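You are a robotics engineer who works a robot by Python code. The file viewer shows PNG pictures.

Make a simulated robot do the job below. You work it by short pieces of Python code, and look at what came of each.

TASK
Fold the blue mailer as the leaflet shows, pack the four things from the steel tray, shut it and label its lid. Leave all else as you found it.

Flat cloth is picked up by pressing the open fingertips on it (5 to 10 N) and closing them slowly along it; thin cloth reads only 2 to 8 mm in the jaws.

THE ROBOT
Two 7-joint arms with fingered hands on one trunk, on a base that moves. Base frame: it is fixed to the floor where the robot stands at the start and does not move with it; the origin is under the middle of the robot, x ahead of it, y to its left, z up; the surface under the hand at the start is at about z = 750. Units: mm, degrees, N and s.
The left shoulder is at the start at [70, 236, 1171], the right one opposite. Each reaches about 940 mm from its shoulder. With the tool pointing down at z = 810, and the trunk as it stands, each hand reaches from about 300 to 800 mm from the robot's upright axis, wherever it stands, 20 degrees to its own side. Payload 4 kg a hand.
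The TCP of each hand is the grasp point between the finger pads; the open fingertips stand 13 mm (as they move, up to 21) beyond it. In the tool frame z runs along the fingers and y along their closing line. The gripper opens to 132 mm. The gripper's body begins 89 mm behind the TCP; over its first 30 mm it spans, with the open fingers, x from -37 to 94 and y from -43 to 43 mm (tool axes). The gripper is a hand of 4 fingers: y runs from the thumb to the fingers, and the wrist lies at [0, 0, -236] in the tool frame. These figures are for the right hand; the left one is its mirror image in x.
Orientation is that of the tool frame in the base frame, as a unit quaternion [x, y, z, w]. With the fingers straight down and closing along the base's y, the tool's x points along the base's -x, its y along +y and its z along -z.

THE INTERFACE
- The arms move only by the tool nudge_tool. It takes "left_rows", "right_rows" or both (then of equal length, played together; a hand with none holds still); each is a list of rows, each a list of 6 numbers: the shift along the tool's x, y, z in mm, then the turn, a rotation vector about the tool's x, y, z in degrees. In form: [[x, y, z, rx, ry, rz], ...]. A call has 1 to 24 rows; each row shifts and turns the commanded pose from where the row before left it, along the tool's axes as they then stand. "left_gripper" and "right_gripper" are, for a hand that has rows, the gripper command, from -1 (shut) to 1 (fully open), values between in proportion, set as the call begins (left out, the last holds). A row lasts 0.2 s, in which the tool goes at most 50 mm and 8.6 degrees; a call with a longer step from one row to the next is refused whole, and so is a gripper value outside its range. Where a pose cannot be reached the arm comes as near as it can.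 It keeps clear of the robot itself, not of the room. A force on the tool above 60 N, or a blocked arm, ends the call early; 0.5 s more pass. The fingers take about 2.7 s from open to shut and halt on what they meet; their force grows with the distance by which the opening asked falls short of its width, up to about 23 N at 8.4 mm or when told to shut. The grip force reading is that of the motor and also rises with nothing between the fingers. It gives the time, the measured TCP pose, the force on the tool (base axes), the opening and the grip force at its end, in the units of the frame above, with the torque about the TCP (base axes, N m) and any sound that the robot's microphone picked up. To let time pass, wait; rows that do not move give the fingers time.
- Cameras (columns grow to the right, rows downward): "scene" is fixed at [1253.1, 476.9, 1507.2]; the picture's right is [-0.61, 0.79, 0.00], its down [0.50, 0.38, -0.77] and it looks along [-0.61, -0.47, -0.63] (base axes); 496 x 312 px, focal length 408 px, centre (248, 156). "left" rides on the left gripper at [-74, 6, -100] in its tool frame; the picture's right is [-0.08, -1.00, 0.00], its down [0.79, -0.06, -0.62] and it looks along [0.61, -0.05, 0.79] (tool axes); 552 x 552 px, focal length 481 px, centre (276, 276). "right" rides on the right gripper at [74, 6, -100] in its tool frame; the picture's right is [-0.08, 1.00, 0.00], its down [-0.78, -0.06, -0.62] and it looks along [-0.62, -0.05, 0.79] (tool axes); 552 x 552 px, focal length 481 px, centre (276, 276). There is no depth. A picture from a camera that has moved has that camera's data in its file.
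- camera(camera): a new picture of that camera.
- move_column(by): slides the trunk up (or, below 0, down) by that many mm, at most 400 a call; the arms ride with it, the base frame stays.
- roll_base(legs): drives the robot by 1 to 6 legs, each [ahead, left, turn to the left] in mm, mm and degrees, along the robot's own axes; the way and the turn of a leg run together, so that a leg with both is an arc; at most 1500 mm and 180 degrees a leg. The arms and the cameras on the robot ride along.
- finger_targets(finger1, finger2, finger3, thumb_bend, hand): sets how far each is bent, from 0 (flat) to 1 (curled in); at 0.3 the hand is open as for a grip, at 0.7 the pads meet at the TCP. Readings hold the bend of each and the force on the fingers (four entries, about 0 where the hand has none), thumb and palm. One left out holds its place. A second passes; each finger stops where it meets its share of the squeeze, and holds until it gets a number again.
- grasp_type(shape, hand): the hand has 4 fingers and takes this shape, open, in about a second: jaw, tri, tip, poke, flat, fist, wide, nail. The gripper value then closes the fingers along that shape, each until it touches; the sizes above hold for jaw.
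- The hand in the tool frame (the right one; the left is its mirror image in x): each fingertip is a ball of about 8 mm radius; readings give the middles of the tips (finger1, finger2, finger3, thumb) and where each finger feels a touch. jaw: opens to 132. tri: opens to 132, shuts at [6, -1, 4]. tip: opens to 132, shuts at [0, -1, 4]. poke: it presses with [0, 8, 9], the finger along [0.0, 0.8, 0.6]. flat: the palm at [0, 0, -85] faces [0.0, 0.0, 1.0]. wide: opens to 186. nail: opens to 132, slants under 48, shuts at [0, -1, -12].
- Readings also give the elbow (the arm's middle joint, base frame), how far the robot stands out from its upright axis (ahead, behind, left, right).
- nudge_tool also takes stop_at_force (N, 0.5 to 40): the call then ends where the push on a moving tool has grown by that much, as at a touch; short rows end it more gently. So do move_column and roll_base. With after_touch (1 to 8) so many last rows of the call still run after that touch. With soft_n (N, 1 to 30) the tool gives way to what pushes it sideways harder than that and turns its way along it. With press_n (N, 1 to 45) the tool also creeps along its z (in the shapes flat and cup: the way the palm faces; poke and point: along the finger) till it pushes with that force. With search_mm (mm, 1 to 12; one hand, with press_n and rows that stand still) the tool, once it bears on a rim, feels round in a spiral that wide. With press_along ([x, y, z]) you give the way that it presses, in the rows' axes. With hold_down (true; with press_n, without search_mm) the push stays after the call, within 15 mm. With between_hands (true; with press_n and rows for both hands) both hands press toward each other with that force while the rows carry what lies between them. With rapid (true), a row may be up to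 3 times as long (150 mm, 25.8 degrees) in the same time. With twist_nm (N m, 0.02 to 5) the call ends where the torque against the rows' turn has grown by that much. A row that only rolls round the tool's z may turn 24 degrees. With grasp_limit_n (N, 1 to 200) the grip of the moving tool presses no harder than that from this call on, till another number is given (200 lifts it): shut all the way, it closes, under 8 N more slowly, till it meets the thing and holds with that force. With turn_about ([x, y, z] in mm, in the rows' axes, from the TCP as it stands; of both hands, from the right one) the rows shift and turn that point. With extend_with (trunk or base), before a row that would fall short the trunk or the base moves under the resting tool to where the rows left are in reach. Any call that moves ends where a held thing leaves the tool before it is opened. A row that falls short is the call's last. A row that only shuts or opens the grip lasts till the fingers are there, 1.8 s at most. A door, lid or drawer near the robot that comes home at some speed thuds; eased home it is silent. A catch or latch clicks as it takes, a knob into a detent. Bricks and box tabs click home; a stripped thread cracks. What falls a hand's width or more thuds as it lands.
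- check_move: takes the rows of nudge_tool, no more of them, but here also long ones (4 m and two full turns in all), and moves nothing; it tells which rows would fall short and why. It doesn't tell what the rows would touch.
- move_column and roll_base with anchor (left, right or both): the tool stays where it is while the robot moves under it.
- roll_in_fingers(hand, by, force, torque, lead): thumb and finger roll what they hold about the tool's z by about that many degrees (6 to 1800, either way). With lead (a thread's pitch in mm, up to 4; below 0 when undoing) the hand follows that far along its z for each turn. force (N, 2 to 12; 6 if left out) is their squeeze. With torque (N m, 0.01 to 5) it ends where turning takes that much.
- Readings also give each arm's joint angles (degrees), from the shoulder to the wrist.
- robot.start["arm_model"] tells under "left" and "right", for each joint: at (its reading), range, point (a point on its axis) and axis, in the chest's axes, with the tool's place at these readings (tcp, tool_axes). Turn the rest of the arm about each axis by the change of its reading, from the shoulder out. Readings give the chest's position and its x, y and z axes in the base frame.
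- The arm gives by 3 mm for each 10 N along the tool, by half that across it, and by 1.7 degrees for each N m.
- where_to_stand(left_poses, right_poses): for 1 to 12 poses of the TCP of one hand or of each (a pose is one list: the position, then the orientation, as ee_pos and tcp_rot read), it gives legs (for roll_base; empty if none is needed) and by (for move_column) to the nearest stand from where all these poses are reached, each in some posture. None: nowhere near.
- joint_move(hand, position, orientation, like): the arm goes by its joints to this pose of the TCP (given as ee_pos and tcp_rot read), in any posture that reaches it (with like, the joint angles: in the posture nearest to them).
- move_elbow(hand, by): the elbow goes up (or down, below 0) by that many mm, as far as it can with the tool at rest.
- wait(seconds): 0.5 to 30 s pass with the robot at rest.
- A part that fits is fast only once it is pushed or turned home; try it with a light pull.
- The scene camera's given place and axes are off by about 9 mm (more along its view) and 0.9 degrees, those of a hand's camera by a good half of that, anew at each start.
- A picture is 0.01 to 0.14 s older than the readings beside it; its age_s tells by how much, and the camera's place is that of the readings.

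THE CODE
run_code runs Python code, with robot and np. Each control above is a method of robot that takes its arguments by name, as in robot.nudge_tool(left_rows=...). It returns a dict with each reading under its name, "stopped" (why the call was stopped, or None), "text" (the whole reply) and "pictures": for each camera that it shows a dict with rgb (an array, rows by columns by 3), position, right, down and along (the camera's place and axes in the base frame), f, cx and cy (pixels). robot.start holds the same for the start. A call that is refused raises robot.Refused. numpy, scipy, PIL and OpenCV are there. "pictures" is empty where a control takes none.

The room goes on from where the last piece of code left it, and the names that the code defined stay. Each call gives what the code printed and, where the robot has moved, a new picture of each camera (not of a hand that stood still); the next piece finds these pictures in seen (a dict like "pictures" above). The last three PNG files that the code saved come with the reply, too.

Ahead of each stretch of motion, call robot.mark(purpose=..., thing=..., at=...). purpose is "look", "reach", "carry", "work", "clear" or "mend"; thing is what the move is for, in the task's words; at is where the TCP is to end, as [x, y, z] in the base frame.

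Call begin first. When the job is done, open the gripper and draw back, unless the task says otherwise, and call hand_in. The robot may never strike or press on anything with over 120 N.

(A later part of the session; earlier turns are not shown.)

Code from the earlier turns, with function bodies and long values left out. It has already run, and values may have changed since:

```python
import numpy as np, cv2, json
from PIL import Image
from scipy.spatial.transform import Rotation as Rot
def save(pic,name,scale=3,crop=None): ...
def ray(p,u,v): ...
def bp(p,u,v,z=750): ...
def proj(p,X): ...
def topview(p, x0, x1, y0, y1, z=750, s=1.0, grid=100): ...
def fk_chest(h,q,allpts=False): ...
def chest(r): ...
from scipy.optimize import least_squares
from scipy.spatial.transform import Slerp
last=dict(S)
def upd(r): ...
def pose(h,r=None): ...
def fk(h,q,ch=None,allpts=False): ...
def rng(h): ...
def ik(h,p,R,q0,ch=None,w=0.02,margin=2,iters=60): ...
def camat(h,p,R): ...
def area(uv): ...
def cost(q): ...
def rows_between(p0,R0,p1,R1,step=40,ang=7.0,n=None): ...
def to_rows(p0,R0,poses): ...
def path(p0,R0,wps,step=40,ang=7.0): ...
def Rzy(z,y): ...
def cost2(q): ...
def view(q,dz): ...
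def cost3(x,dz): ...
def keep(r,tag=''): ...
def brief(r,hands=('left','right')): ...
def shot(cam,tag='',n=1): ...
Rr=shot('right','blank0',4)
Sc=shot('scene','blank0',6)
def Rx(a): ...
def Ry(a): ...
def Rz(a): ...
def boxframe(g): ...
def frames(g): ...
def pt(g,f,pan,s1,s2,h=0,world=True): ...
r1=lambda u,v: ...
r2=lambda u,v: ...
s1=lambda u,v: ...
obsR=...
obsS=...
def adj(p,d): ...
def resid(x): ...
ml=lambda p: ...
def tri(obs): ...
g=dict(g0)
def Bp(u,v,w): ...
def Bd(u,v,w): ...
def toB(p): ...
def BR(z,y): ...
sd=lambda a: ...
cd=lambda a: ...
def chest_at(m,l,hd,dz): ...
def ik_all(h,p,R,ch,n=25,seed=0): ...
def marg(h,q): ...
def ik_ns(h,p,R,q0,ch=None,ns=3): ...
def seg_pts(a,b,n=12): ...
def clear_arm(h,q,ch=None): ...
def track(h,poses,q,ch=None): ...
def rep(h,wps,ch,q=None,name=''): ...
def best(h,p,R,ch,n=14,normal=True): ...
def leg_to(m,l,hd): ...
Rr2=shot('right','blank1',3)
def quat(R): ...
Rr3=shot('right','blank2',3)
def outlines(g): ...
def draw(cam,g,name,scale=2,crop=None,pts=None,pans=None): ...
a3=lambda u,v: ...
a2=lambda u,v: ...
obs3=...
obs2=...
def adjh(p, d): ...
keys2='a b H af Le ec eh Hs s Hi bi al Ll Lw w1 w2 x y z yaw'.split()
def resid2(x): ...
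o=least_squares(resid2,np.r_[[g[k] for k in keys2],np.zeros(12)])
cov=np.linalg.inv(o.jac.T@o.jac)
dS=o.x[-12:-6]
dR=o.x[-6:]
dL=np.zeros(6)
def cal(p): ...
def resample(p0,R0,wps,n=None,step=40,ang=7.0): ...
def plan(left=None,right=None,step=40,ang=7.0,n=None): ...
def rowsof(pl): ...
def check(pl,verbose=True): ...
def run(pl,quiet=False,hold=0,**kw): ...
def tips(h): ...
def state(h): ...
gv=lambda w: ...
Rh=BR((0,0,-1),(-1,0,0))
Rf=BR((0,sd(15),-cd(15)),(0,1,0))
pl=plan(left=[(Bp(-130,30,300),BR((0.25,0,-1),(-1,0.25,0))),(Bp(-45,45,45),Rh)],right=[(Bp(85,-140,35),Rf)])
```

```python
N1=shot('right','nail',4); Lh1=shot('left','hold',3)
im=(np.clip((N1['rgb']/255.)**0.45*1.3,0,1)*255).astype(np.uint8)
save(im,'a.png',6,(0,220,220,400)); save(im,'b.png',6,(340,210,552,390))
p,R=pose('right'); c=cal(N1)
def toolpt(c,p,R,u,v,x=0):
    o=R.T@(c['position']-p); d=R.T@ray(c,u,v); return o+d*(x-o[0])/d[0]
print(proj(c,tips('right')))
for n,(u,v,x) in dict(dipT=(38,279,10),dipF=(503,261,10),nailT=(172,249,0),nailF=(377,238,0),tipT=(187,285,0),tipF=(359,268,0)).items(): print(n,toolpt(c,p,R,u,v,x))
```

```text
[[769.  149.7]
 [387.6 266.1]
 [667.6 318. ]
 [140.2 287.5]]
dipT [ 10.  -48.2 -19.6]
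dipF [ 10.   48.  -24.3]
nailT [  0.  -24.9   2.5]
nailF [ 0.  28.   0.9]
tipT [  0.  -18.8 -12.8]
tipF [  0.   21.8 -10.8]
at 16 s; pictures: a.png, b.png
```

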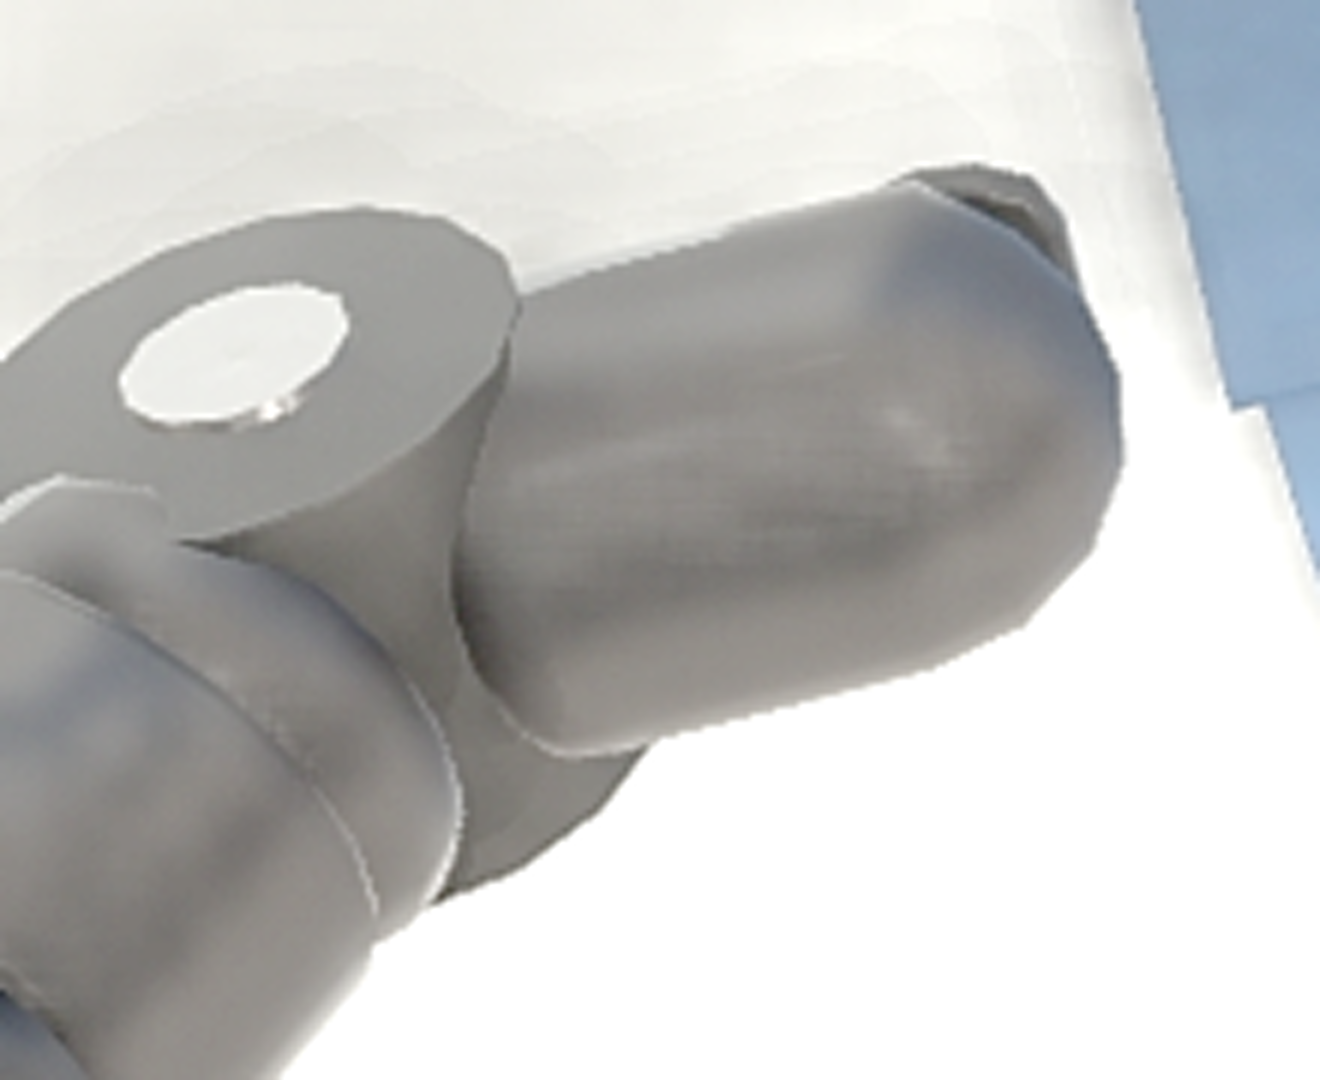

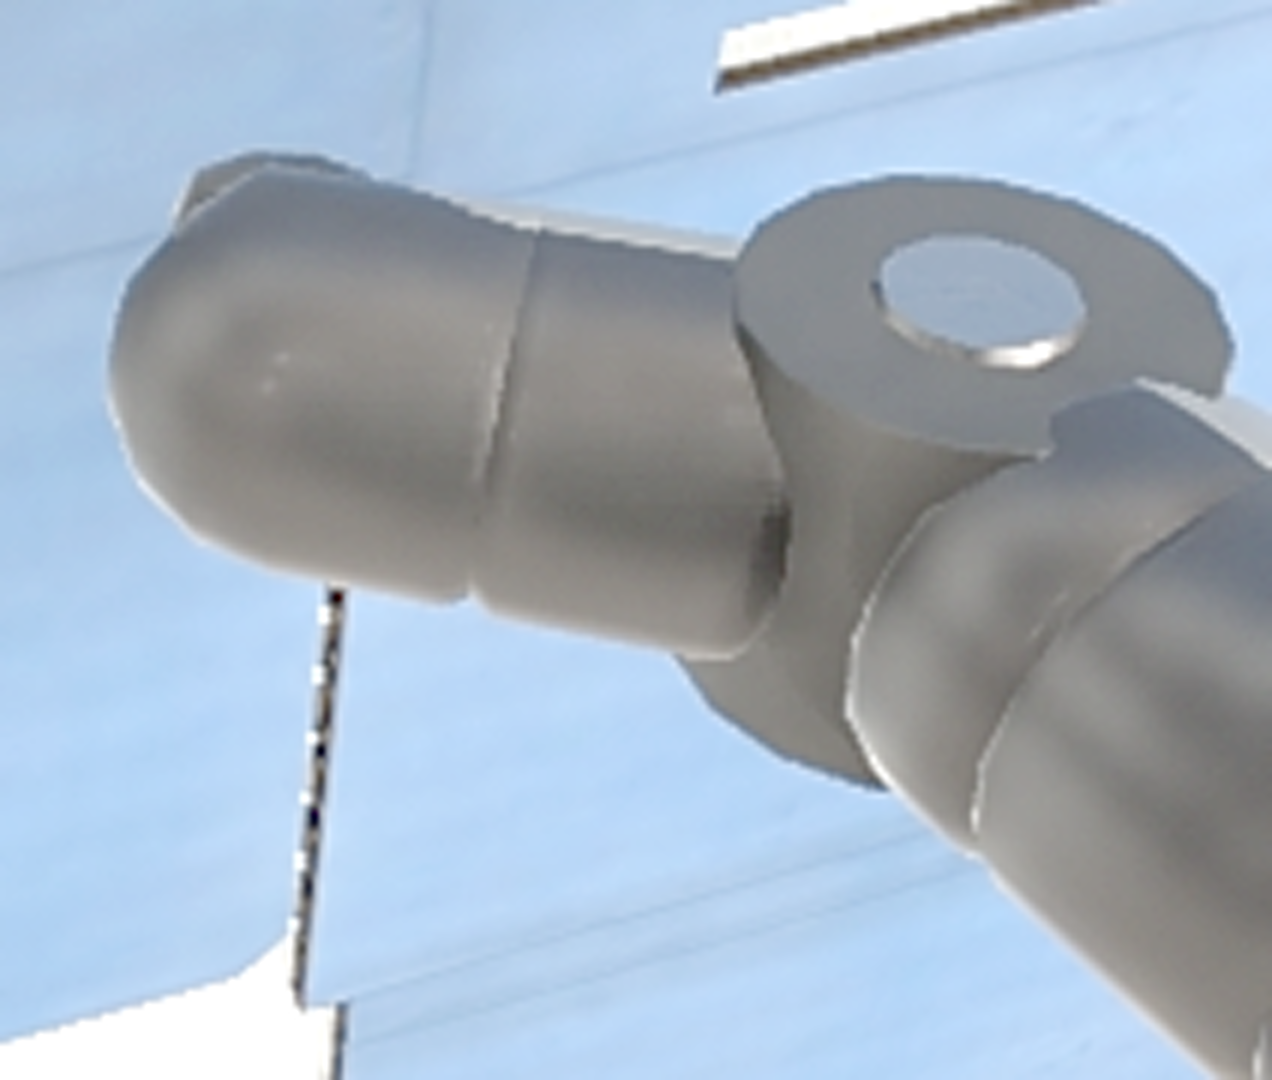

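```python
NT=np.array([0,-25.5,-0.5])   # thumb nail tip in the tool frame at 40 mm
def at_pt(P,R,off): return (np.asarray(P)-R@off,R)
Rf=BR((0,sd(10),-cd(10)),(0,1,0))
pl=plan(left=[(Bp(-43,32,19),Rh)],right=[at_pt(Bp(85,-166,7),Rf,NT)],step=12)
if check(pl):
    r=run(pl); state('left')
    robot.mark(purpose='work',thing='mailer base (hold down)',at=Bp(-43,32,12).tolist())
    r=upd(robot.nudge_tool(left_rows=[[0]*6]*5,press_n=12,hold_down=True)); brief(r); state('left'); print(tips('left'))
```

```text
n 3 | left hand would fall short: row 1 (row 1: joint 2 at its end (1 is at the shoulder); short by 9.0 mm and 0.0 degrees; the last pose is in reach with the trunk moved by -50.0 mm; with extend_with the robot looks for a place from which the rows are in reach)
   left err 4.0 q [  56.  -22.  -56.   20.  -64.  -51. -154.] clear wall/stand/disp/table [436.  82. 189.  74.]
   right err 0.0 q [ 32.  60. -69. 114. -59. -41. 117.] clear wall/stand/disp/table [ 70. 305.  27.  64.]
at 16 s; pictures: scene
```

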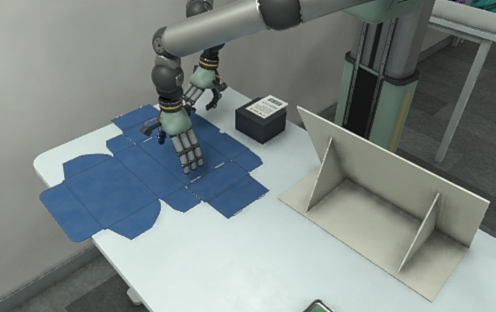

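```python
pl=plan(left=[(Bp(-78,25,19),Rh)],right=[at_pt(Bp(85,-166,7),Rf,NT)],step=14)
if check(pl):
    r=run(pl); state('left')
    robot.mark(purpose='work',thing='mailer base (hold down)',at=Bp(-78,25,12).tolist())
    r=upd(robot.nudge_tool(left_rows=[[0]*6]*5,press_n=12,hold_down=True)); brief(r); state('left'); print(tips('left'))
```

```text
n 4 | every row is in reach
   left err 0.0 q [  73.  -15. -117.   45.  -63.    3. -107.] clear wall/stand/disp/table [447. 108. 182.  74.]
   right err 0.0 q [ 32.  60. -69. 114. -58. -41. 117.] clear wall/stand/disp/table [ 69. 304.  27.  64.]
t=18.0 stopped=None
 L p=[652.5, -148.6, 775.0] F=[0.6, 0.0, -0.3] w=131.8 ff=[0.0, 0.0, 0.0, 0.0, 0.1, 0.0] q=[75, -14, -118, 49, -62, 4, -104]
 R p=[461.7, -283.0, 765.4] F=[-0.6, 0.6, 0.4] w=40.2 ff=[0.0, 0.0, 0.1, 0.1, 0.0, 0.1] q=[31, 60, -67, 114, -59, -42, 117]
  | left joints allow a turn about the tool's z of: [90.0, -330.0]
  | right joints allow a turn about the tool's z of: [60.0, -300.0]
left tcpB [-79.7  24.9  20.2] tipsB [[-154.0, 47.3, 14.9], [-154.5, 25.1, 15.2], [-153.7, 2.1, 15.3], [-4.1, 26.5, 16.6]] bend [0.3, 0.3, 0.3, 0.3] clear [475. 113. 182.  79.]
t=19.2 stopped=None
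 L p=[652.9, -149.2, 764.4] F=[-1.8, 0.1, 12.1] w=131.8 ff=[2.2, 2.2, 2.3, 0.0, 5.4, 0.1] q=[73, -16, -120, 45, -61, 5, -106]
 R p=[460.4, -282.1, 765.6] F=[0.1, 0.2, -0.5] w=40.2 ff=[0.0, 0.0, 0.0, 0.0, 0.0, 0.0] q=[31, 60, -67, 114, -59, -42, 117]
  | left_mean force: [0.02, -0.04, 4.12]
  | left_still pressing with: 12
  | left_touch: [[-23.2, 75.2, 11.4], [-0.3, 74.3, 11.1], [22.9, 74.8, 11.7], [-0.9, -76.5, 10.3]]
  | right_mean force: [0.26, 0.14, 0.04]
  | left joints allow a turn about the tool's z of: [90.0, -340.0]
left tcpB [-79.2  25.4   9.6] tipsB [[-154.5, 48.4, 5.1], [-154.3, 25.3, 5.1], [-153.3, 2.2, 4.8], [-3.2, 25.6, 5.8]] bend [0.3, 0.3, 0.3, 0.3] clear [473. 106. 179.  67.]
[[ 688.4  -78.9  759.9]
 [ 665.6  -75.2  759.9]
 [ 642.7  -72.2  759.6]
 [ 640.2 -224.1  760.6]]
at 19 s; pictures: scene, right, left
```

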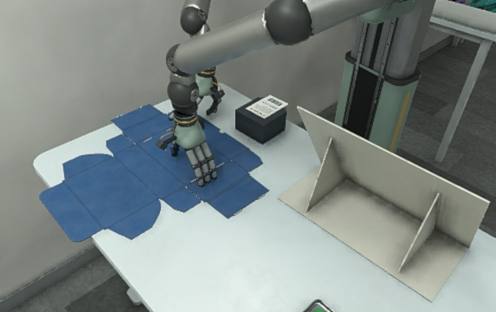

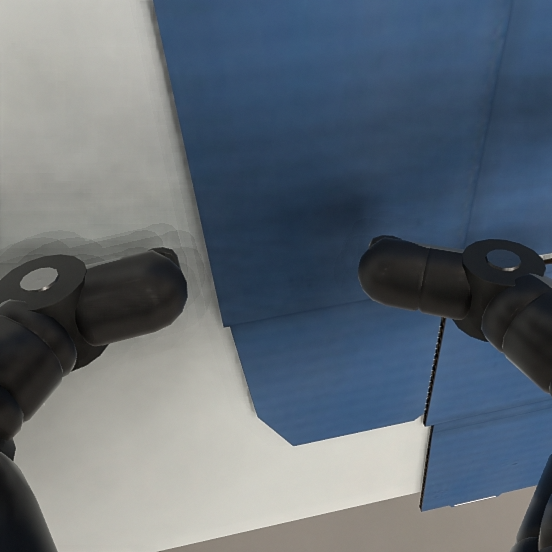

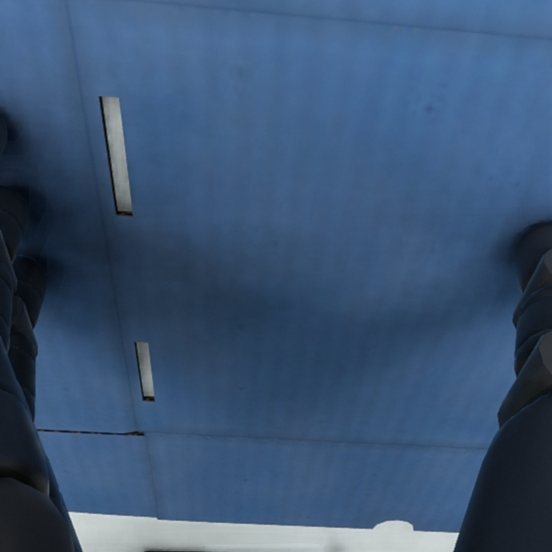

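```python
g['z']=753.2
def nailB(h='right'):
    p,R=pose(h); ft=np.array(last[h+'_fingertips'][3]); return toB(p+R@(ft+[0,4.4,12.4]))
def slide(h,d,n,**kw):
    p,R=pose(h); v=R.T@Bd(*d)/n
    return upd(robot.nudge_tool(**{h+'_rows':[[*map(float,v),0,0,0]]*n},**kw))
robot.mark(purpose='work',thing='mailer front wall',at=Bp(85,-125,5).tolist())
r=upd(robot.nudge_tool(right_rows=[[0]*6]*8,press_n=3)); brief(r,['right']); print(nailB())
r=slide('right',(0,9,0),4,press_n=3); brief(r,['right']); print(nailB(),last['right_fingertips'])
N2=shot('right','nail2',2)
im=(np.clip((N2['rgb']/255.)**0.6*1.1,0,1)*255).astype(np.uint8); save(im,'a.png',5,(60,150,300,380))
```

```text
t=21.3 stopped=None
 R p=[463.5, -283.0, 759.5] F=[-0.1, -0.4, -1.0] w=40.2 ff=[0.0, 0.0, 0.0, 0.1, 0.1, 0.2] q=[30, 59, -68, 113, -58, -42, 116]
  | left_mean force: [-0.74, -0.01, 12.17]
  | left_still pressing with: 12
  | left_touch: [[-22.8, 73.9, 11.9], [0.3, 73.9, 12.8], [23.1, 73.3, 11.6], [-0.1, -76.1, 12.0]]
  | right_mean force: [0.1, -0.25, 0.02]
  | right joints allow a turn about the tool's z of: [60.0, -300.0]
[  84.6 -163.6    2.4]
t=22.6 stopped=None
 R p=[471.1, -286.4, 755.3] F=[-0.3, -0.3, 0.0] w=40.2 ff=[0.0, 0.0, 0.1, 0.1, 0.1, 0.1] q=[31, 58, -67, 111, -58, -41, 115]
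  | left_still pressing with: 12
  | left_touch: [[-22.6, 73.9, 11.2], [0.0, 74.4, 11.3], [22.6, 73.6, 10.7], [0.5, -76.3, 11.4]]
  | right joints allow a turn about the tool's z of: [60.0, -300.0]
[  86.7 -155.5   -1.9] [[22.9, 101.4, -11.1], [0.0, 28.5, -10.8], [-23.1, 101.2, -10.9], [0.3, -29.9, -12.9]]
at 23 s; pictures: scene, right, a.png
```

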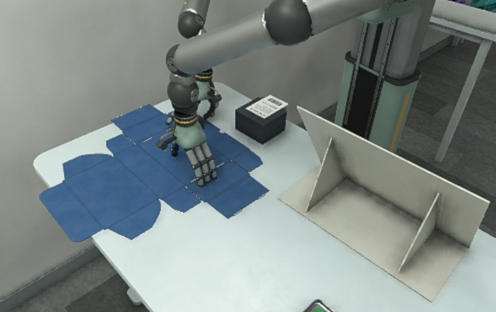

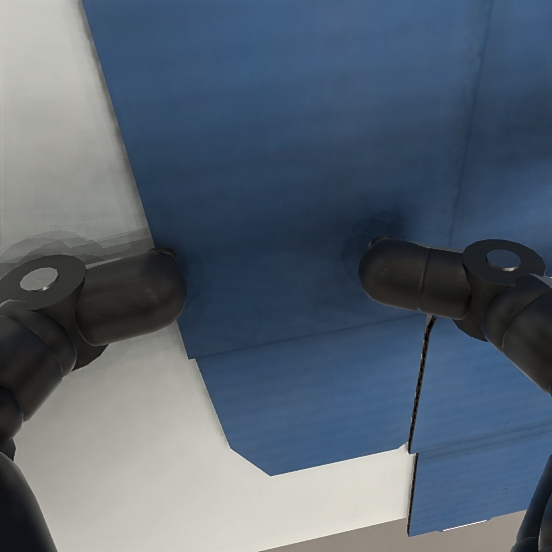

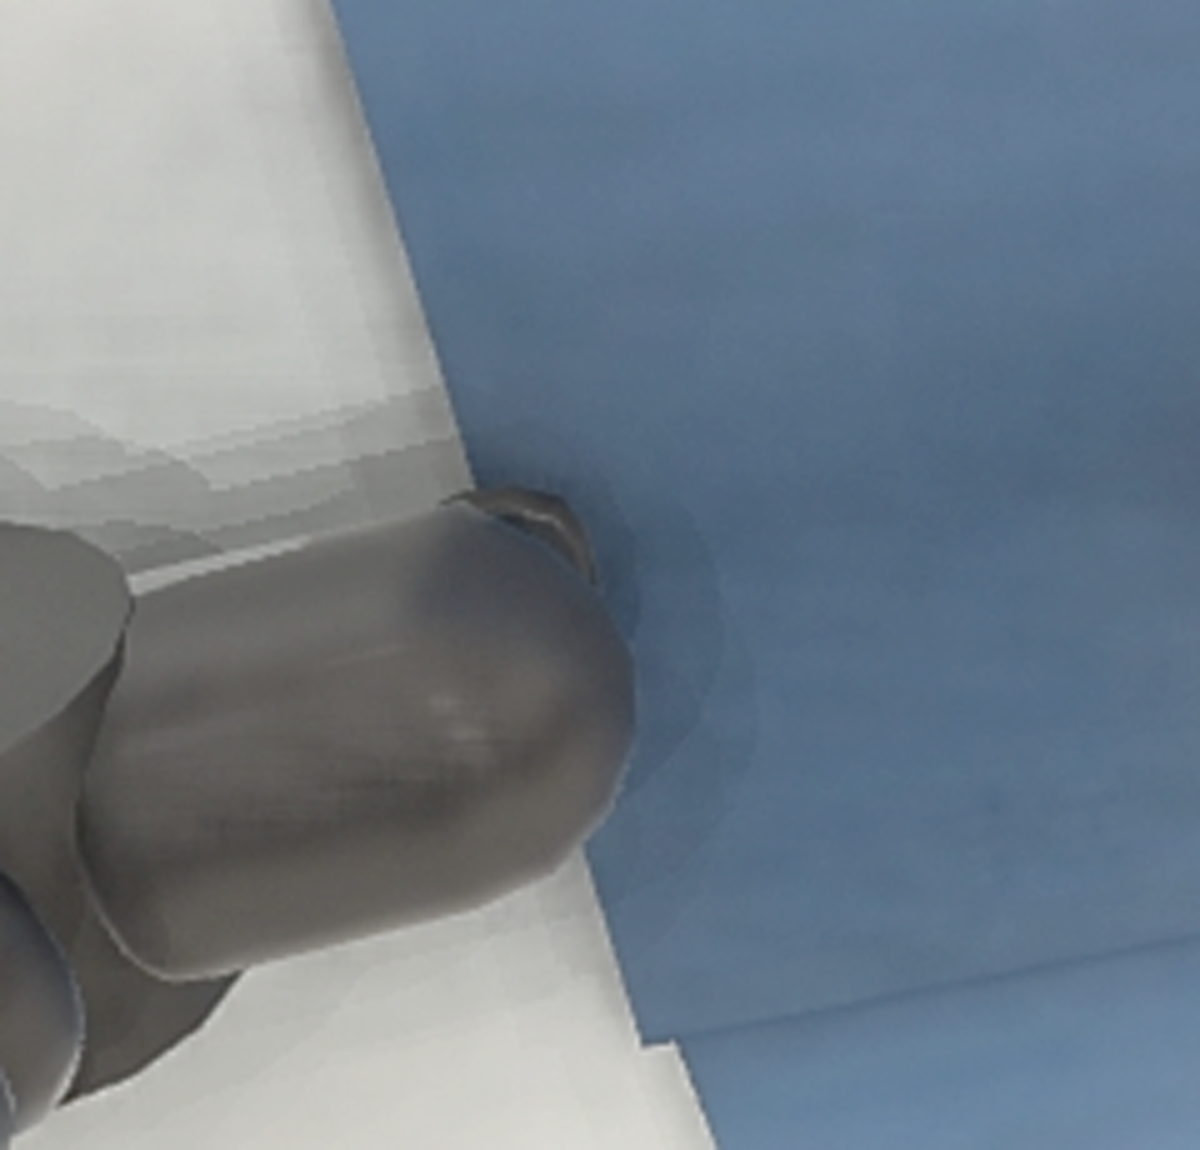

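```python
robot.mark(purpose='mend',thing='mailer front wall',at=Bp(86,-140,0).tolist())
r=slide('right',(0,-10,0),2)
r=slide('right',(0,0,-10),10,stop_at_force=2.5); brief(r,['right']); print(nailB(),last['right_fingertips'])
N2=shot('right','nail2',2)
im=(np.clip((N2['rgb']/255.)**0.6*1.1,0,1)*255).astype(np.uint8); save(im,'a.png',5,(60,150,300,380))
```

```text
t=25.5 stopped=stopped in row 5 (right hand): the force on the tool changed by as much as was asked; the commanded pose now lies on the row's line, as far along as the tool got
 R p=[462.8, -282.8, 752.0] F=[-0.3, -0.5, 0.1] w=40.2 ff=[0.1, 0.0, 0.0, 0.0, 0.0, 0.1] q=[30, 59, -68, 112, -57, -42, 114]
  | left_still pressing with: 12
  | left_touch: [[-23.2, 74.0, 12.1], [0.6, 73.6, 11.8], [23.6, 74.0, 12.1], [-0.1, -76.4, 10.7]]
  | right joints allow a turn about the tool's z of: [60.0, -300.0]
  | stopped in row 5 (right hand): the force on the tool changed by as much as was asked; the commanded pose now lies on the row's line, as far along as the tool got
[  84.8 -163.6   -5.1] [[22.9, 101.4, -11.1], [0.0, 28.5, -10.8], [-23.1, 101.2, -10.9], [0.1, -29.2, -12.9]]
at 26 s; pictures: scene, right, a.png
```

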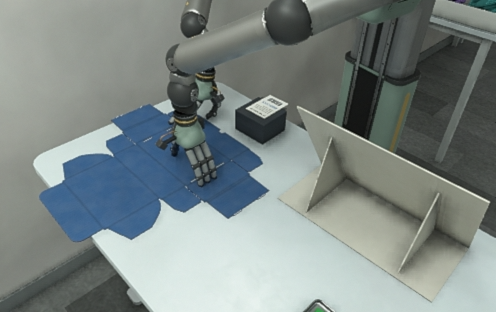

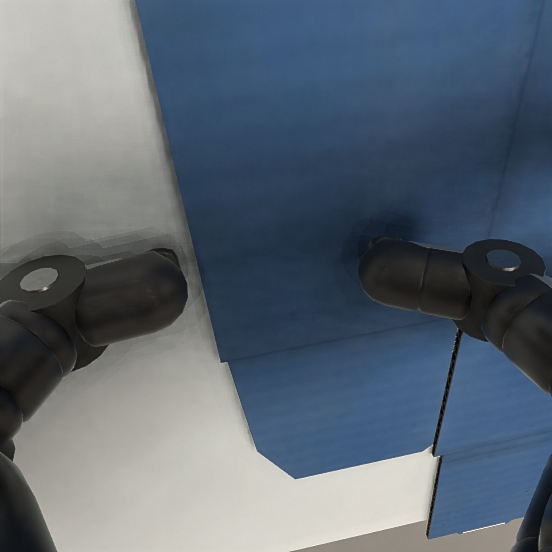

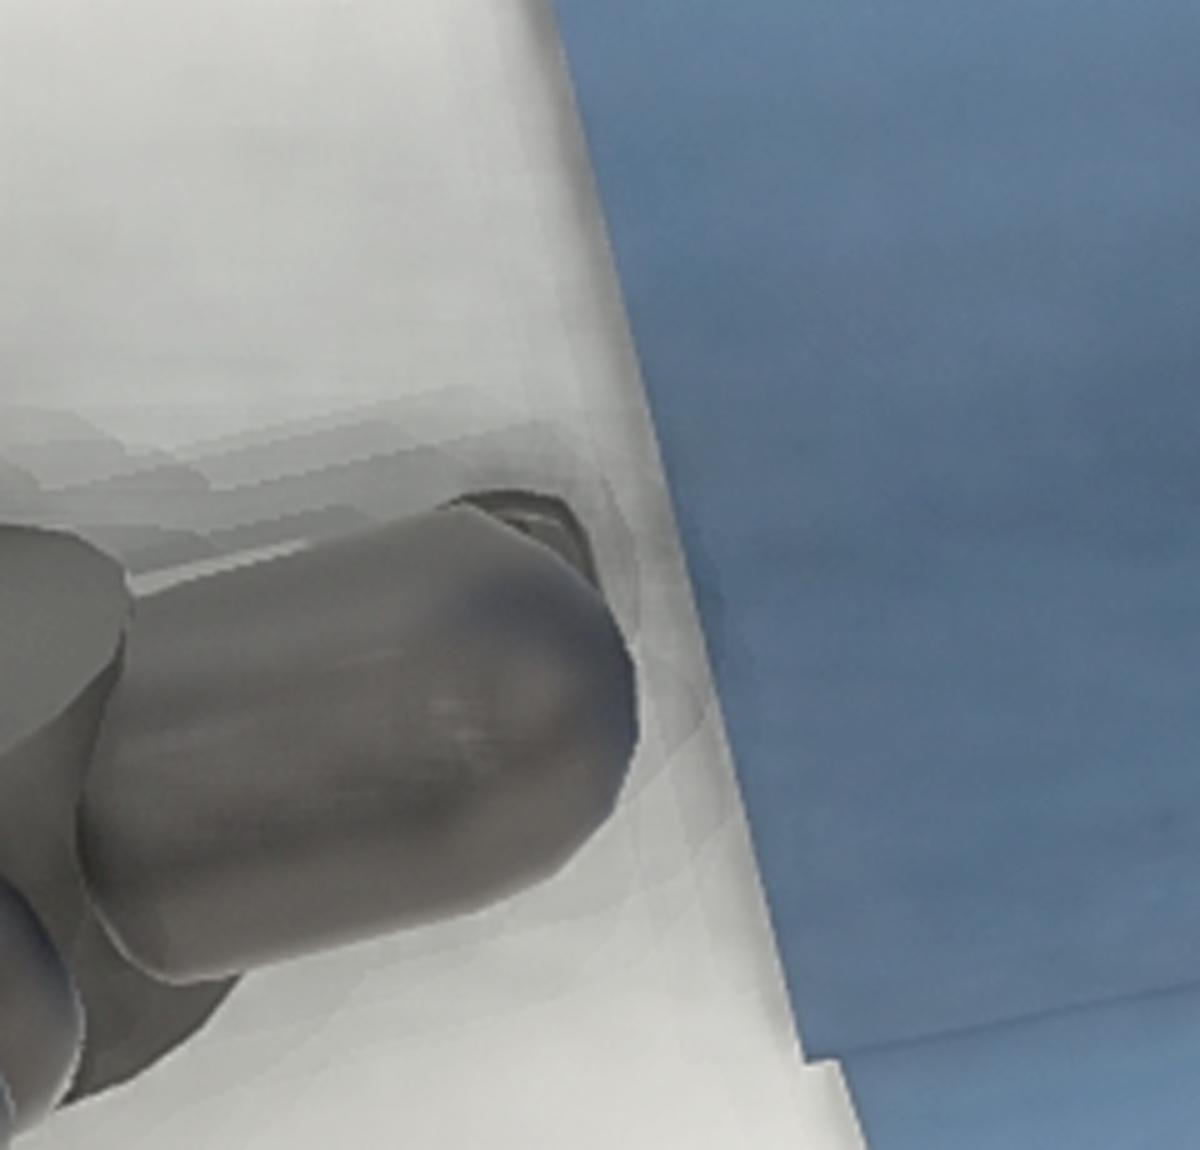

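```python
robot.mark(purpose='work',thing='mailer front wall',at=Bp(85,-128,0).tolist())
p,R=pose('right'); v=R.T@Bd(0,2,0)
r=upd(robot.nudge_tool(right_rows=[[0]*6]*3+[[*map(float,v),0,0,0]]*4,press_n=3)); brief(r,['right']); print(nailB(),last['right_fingertips'])
N2=shot('right','nail2',2)
im=(np.clip((N2['rgb']/255.)**0.6*1.1,0,1)*255).astype(np.uint8); save(im,'a.png',5,(60,150,300,380))
```

```text
t=27.4 stopped=None
 R p=[469.7, -283.4, 752.3] F=[-4.1, 0.9, 3.8] w=40.6 ff=[0.0, 0.1, 0.1, 0.0, 6.3, 0.0] q=[30, 58, -67, 111, -58, -41, 114]
  | left_still pressing with: 12
  | left_touch: [[-23.1, 73.4, 11.1], [-0.2, 73.7, 11.7], [23.5, 74.0, 10.6], [0.2, -75.6, 10.8]]
  | right_touch: [-, -, -, [0.4, -28.9, -2.9]]
  | right joints allow a turn about the tool's z of: [60.0, -300.0]
[  83.7 -159.    -6.4] [[22.9, 101.4, -11.1], [0.0, 28.5, -10.8], [-23.1, 101.2, -10.9], [0.6, -31.7, -11.6]]
at 27 s; pictures: scene, right, a.png
```

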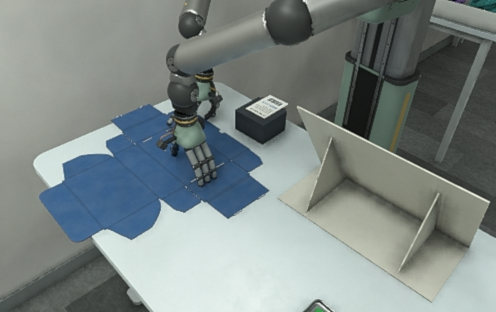

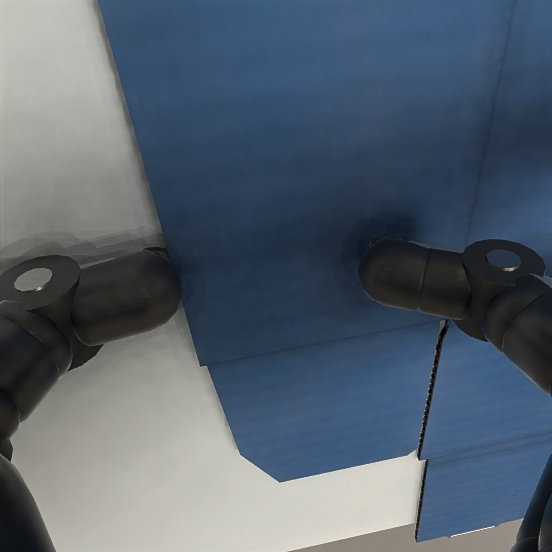

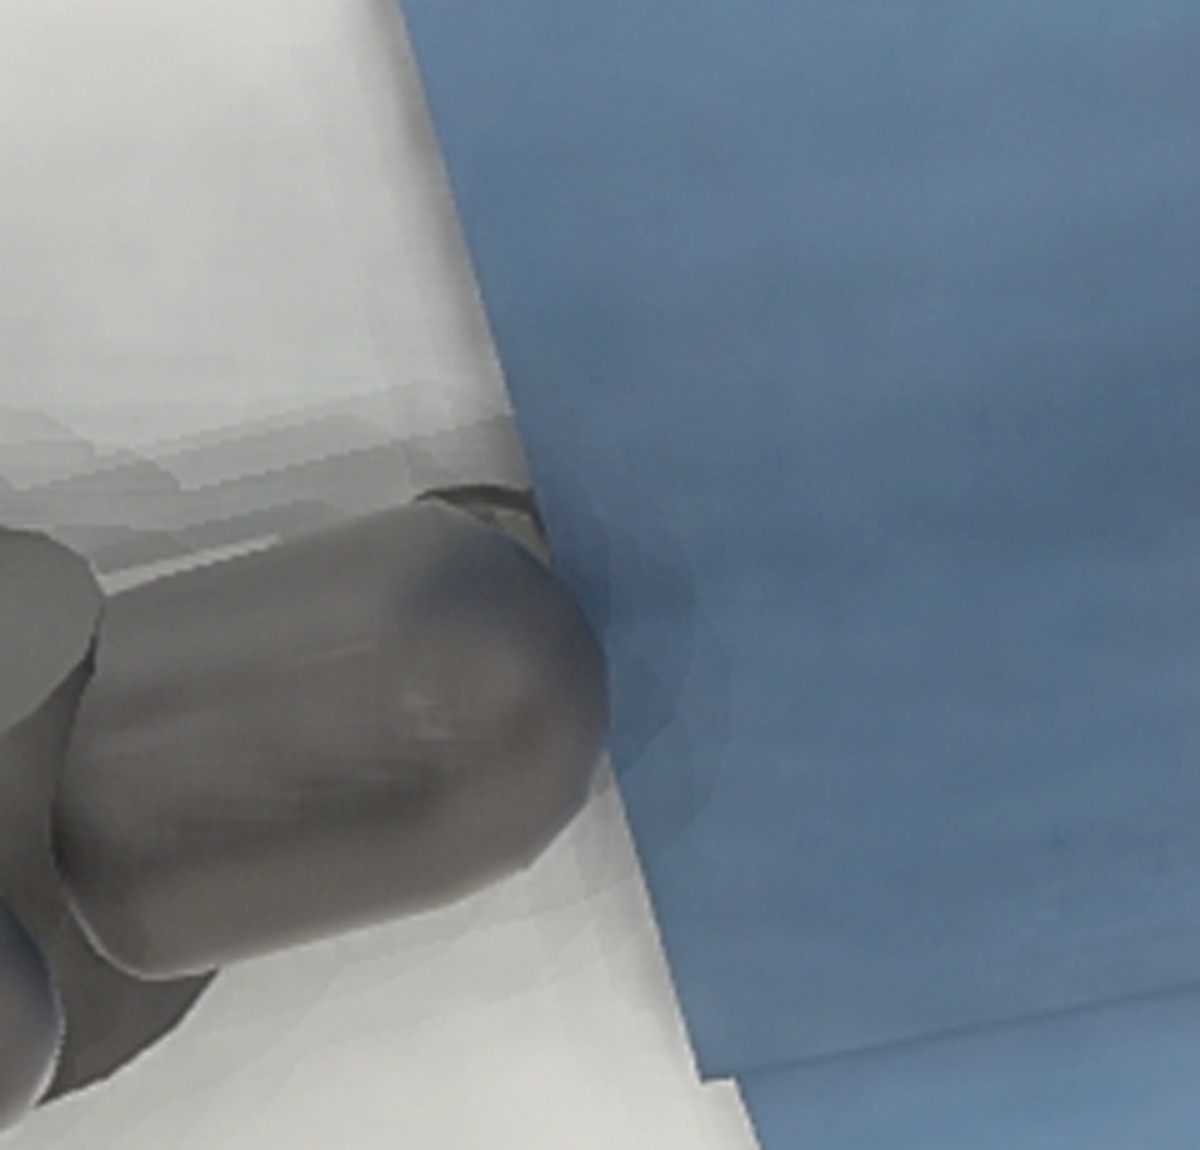

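```python
r=slide('right',(0,3,0),2,press_n=3); brief(r,['right']); print(nailB(),last['right_fingertips'])
N2=shot('right','nail2',2)
im=(np.clip((N2['rgb']/255.)**0.6*1.1,0,1)*255).astype(np.uint8); save(im,'a.png',5,(60,150,300,380))
```

```text
t=28.3 stopped=None
 R p=[472.1, -284.7, 752.2] F=[-5.6, -0.6, 3.4] w=40.6 ff=[0.0, 0.0, 0.0, 0.0, 8.0, 0.0] q=[31, 58, -67, 110, -58, -41, 114]
  | left_still pressing with: 12
  | left_touch: [[-22.9, 73.7, 12.1], [-0.4, 74.2, 12.1], [23.2, 74.1, 11.5], [-0.3, -76.1, 10.7]]
  | right_touch: [-, -, -, [2.6, -28.8, -1.6]]
  | right joints allow a turn about the tool's z of: [60.0, -300.0]
[  84.6 -156.4   -6.4] [[22.9, 101.4, -11.1], [0.0, 28.5, -10.8], [-23.1, 101.2, -10.9], [0.6, -31.7, -11.6]]
at 28 s; pictures: scene, a.png
```

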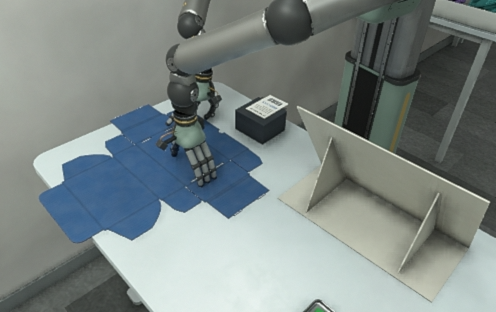

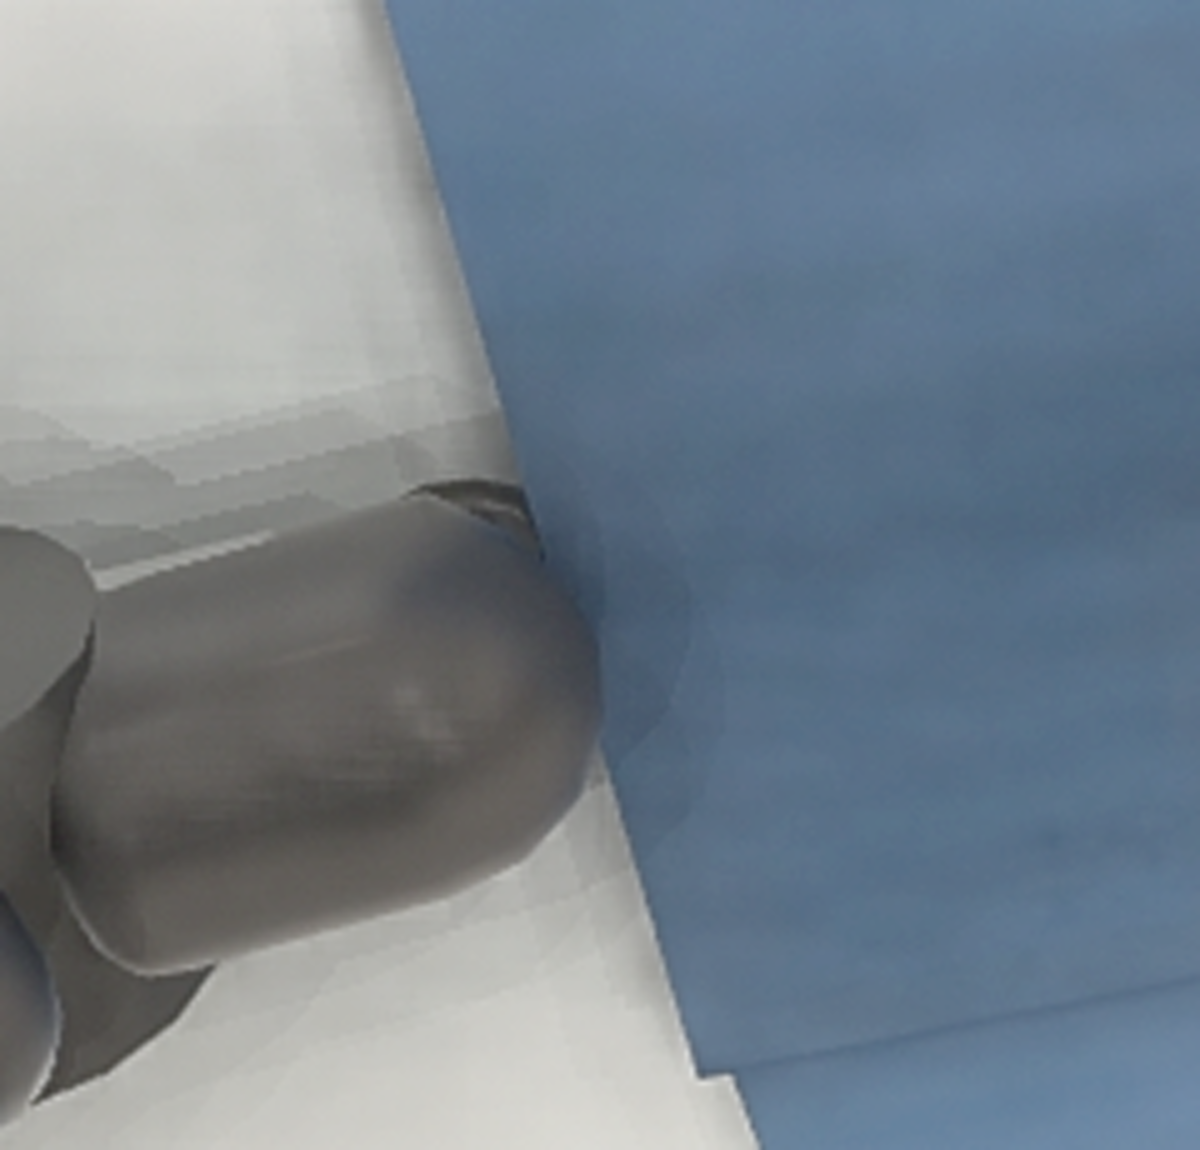

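```python
p,R=pose('right')
rows=[[*map(float,R.T@Bd(0,dv,dw)),0,0,0] for dv,dw in((0.2,3),(0.3,4),(0.5,4),(0.8,5))]
r=upd(robot.nudge_tool(right_rows=rows)); brief(r,['right']); print(nailB(),last['right_fingertips'])
N2=shot('right','nail2',2)
im=(np.clip((N2['rgb']/255.)**0.6*1.1,0,1)*255).astype(np.uint8); save(im,'a.png',5,(60,150,300,380))
```

```text
t=29.6 stopped=None
 R p=[475.8, -283.5, 766.5] F=[-0.8, -0.3, -0.3] w=39.5 ff=[0.1, 0.0, 0.0, 0.1, 0.0, 0.0] q=[32, 58, -66, 112, -62, -41, 117]
  | left_still pressing with: 12
  | left_touch: [[-22.5, 74.1, 11.2], [0.4, 74.0, 10.7], [23.0, 74.1, 10.8], [-0.1, -74.9, 10.9]]
  | right joints allow a turn about the tool's z of: [60.0, -300.0]
[  83.  -150.5    9.7] [[22.9, 101.4, -11.1], [0.0, 28.5, -10.8], [-23.1, 101.2, -10.9], [0.3, -29.0, -12.9]]
at 30 s; pictures: scene, right, a.png
```

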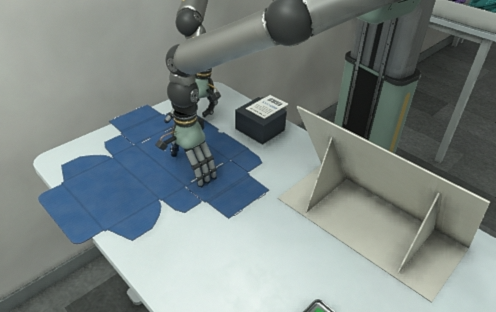

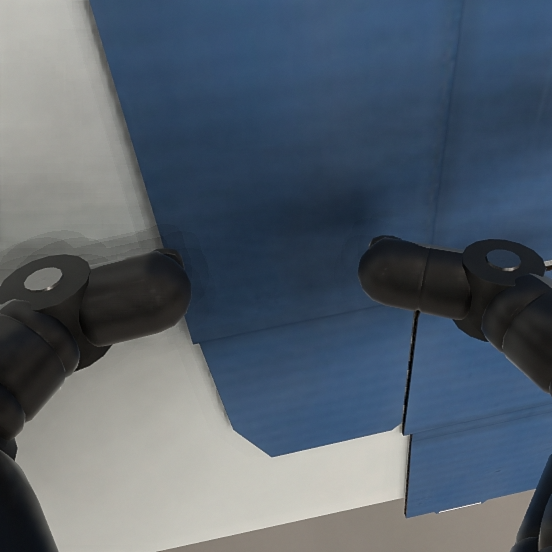

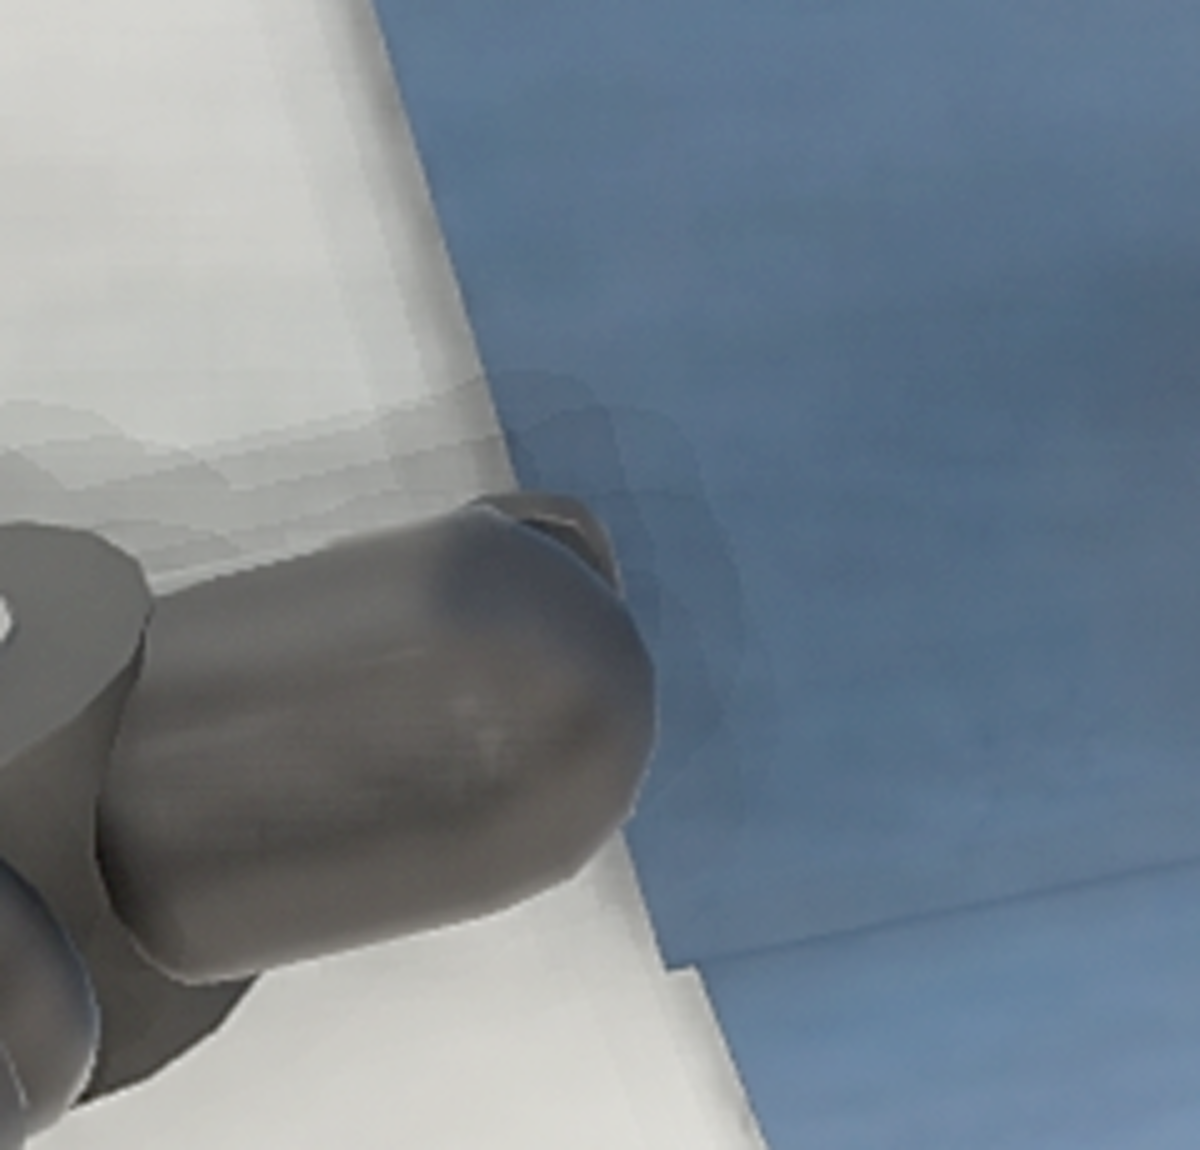

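```python
from scipy.ndimage import map_coordinates, gaussian_filter
def blueness(rgb):
    a=rgb.astype(float)+4; return (a[...,2]-a[...,0])/(a[...,2]+a[...,0])
def edge_samples(g,pans=None,ds=6):
    f=frames(g); out=[]
    for pan,ol in outlines(g).items():
        if pans and pan not in pans: continue
        for i in range(len(ol)):
            a,b=np.array(ol[i],float),np.array(ol[(i+1)%len(ol)],float); L=np.linalg.norm(b-a)
            if L<8: continue
            for t in np.linspace(3/L,1-3/L,max(2,int(L/ds))): out.append((pan,a+(b-a)*t,(b-a)/L))
    return out
def samp_xyz(g,sm):
    f=frames(g); O,Rb=boxframe(g)
    X=np.array([f[p][0]+f[p][1]*s[0]+f[p][2]*s[1] for p,s,d in sm])@Rb.T+O
    D=np.array([f[p][1]*d[0]+f[p][2]*d[1] for p,s,d in sm])@Rb.T
    return X,D
def silh(cam,g):
    f=frames(g); m=np.zeros(cam['rgb'].shape[:2],np.uint8)
    for pan,ol in outlines(g).items():
        X=np.array([pt(g,f,pan,*q) for q in ol]); X=np.vstack([seg_pts(X[i],X[(i+1)%len(X)],10) for i in range(len(X))])
        X=X[(X-cam['position'])@cam['along']>12]
        if len(X)>2: cv2.fillPoly(m,[np.clip((proj(cam,X)-0.5)*8,-40000,40000).astype(np.int32)],1,8,3)
    return cv2.morphologyEx(m,cv2.MORPH_CLOSE,np.ones((5,5),np.uint8))
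def fit(cams,g,keys,rad=(14,8,5,3),prior=15,pans=None,verbose=True,extra=None):
    g=dict(g); gi=dict(g); sm=edge_samples(g,pans)
    Bs=[gaussian_filter(blueness(c['rgb']),0.6) for c in cams]; Ys=[c['rgb'].astype(float).mean(2) for c in cams]
    for rr in rad:
        X,D=samp_xyz(g,sm); Ms=[]
        for c,Bm,Y in zip(cams,Bs,Ys):
            r_=rr if c['f']>450 else max(2,rr*0.45)
            m=silh(c,g); dep=(X-c['position'])@c['along']; uv=proj(c,X); t=proj(c,X+D)-uv; t/=np.linalg.norm(t,axis=1)[:,None]+1e-9; nr=np.stack([t[:,1],-t[:,0]],1)
            look=lambda im,q,o=1:map_coordinates(im,[q[...,1]-0.5,q[...,0]-0.5],order=o,mode='nearest')
            a=look(m,uv+3*nr,0); b=look(m,uv-3*nr,0); nr[a>b]*=-1
            ok=(a!=b)&(dep>20)&(uv>4).all(1)&(uv<np.array(m.shape[::-1])-4).all(1)
            s=np.arange(-r_-2,r_+2.01,0.25); Q=uv[:,None]+nr[:,None]*s[None,:,None]; pr=look(Bm,Q); py=look(Y,Q)
            idx=[];tg=[]
            for i in np.where(ok)[0]:
                d=pr[i,:-12]-pr[i,12:]; k=int(np.argmax(d-0.002*np.abs(s[6:-6])))
                if d[k]<0.10 or pr[i,k]<0.15 or py[i,min(k+16,len(s)-1)]<55: continue
                j=k+int(np.argmax(py[i,k+2:k+13]-py[i,k:k+11]))+1 if py[i,k+12]>py[i,k]+40 else k+6
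                idx.append(i); tg.append(Q[i,j])
            Ms.append((c,np.array(idx,int),np.array(tg).reshape(-1,2),nr[idx]))
        def rs_(x):
            gg=dict(g); gg.update(zip(keys,x)); X,_=samp_xyz(gg,sm)
            o=[((proj(c,X[i])-tg)*nr).sum(1)/(1.5 if c['f']>450 else 0.8) for c,i,tg,nr in Ms if len(i)]
            if extra:
                f=frames(gg); o+=[(proj(c,pt(gg,f,pan,s1,s2))-uv)*2 for c,pan,s1,s2,uv in extra]
            return np.concatenate(o+[np.array([(gg[k]-gi[k])/prior for k in keys])])
        o=least_squares(rs_,[g[k] for k in keys],loss='soft_l1'); g.update(zip(keys,o.x.tolist()))
    if verbose:
        cov=np.linalg.pinv(o.jac.T@o.jac); print({k:(round(g[k],1),round(float(np.sqrt(cov[i,i])),1)) for i,k in enumerate(keys)},[len(m[1]) for m in Ms],'rms',round(float(np.sqrt(np.mean(o.fun**2))),2))
    return g
g1=fit([cal(Rr),cal(Rr2),cal(Rr3),cal(N1),cal(Sc)],g,['x','y','yaw','F','eFR','R','L','B'])
Sn=shot('scene','n',3); Ln=shot('left','n',2)
g2=fit([cal(N2),cal(Sn)],g1,['x','y','yaw','F','eFR'])
draw(cal(N2),g2,'a.png',2); draw(cal(Ln),g2,'b.png',1.5); draw(cal(Lh1),g1,'c.png',1.5)
```

```text
{'x': (612.9, 0.1), 'y': (-223.1, 0.1), 'yaw': (-9.7, 0.0), 'F': (0.1, 0.4), 'eFR': (0.6, 0.3), 'R': (0.6, 0.1), 'L': (-0.8, 0.3), 'B': (0.6, 0.1)} [173, 137, 72, 63, 349] rms 0.85
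{'x': (616.5, 0.2), 'y': (-223.3, 0.3), 'yaw': (-9.2, 0.1), 'F': (1.7, 0.5), 'eFR': (0.9, 0.3)} [45, 321] rms 0.89
at 30 s; pictures: a.png, b.png, c.png
```

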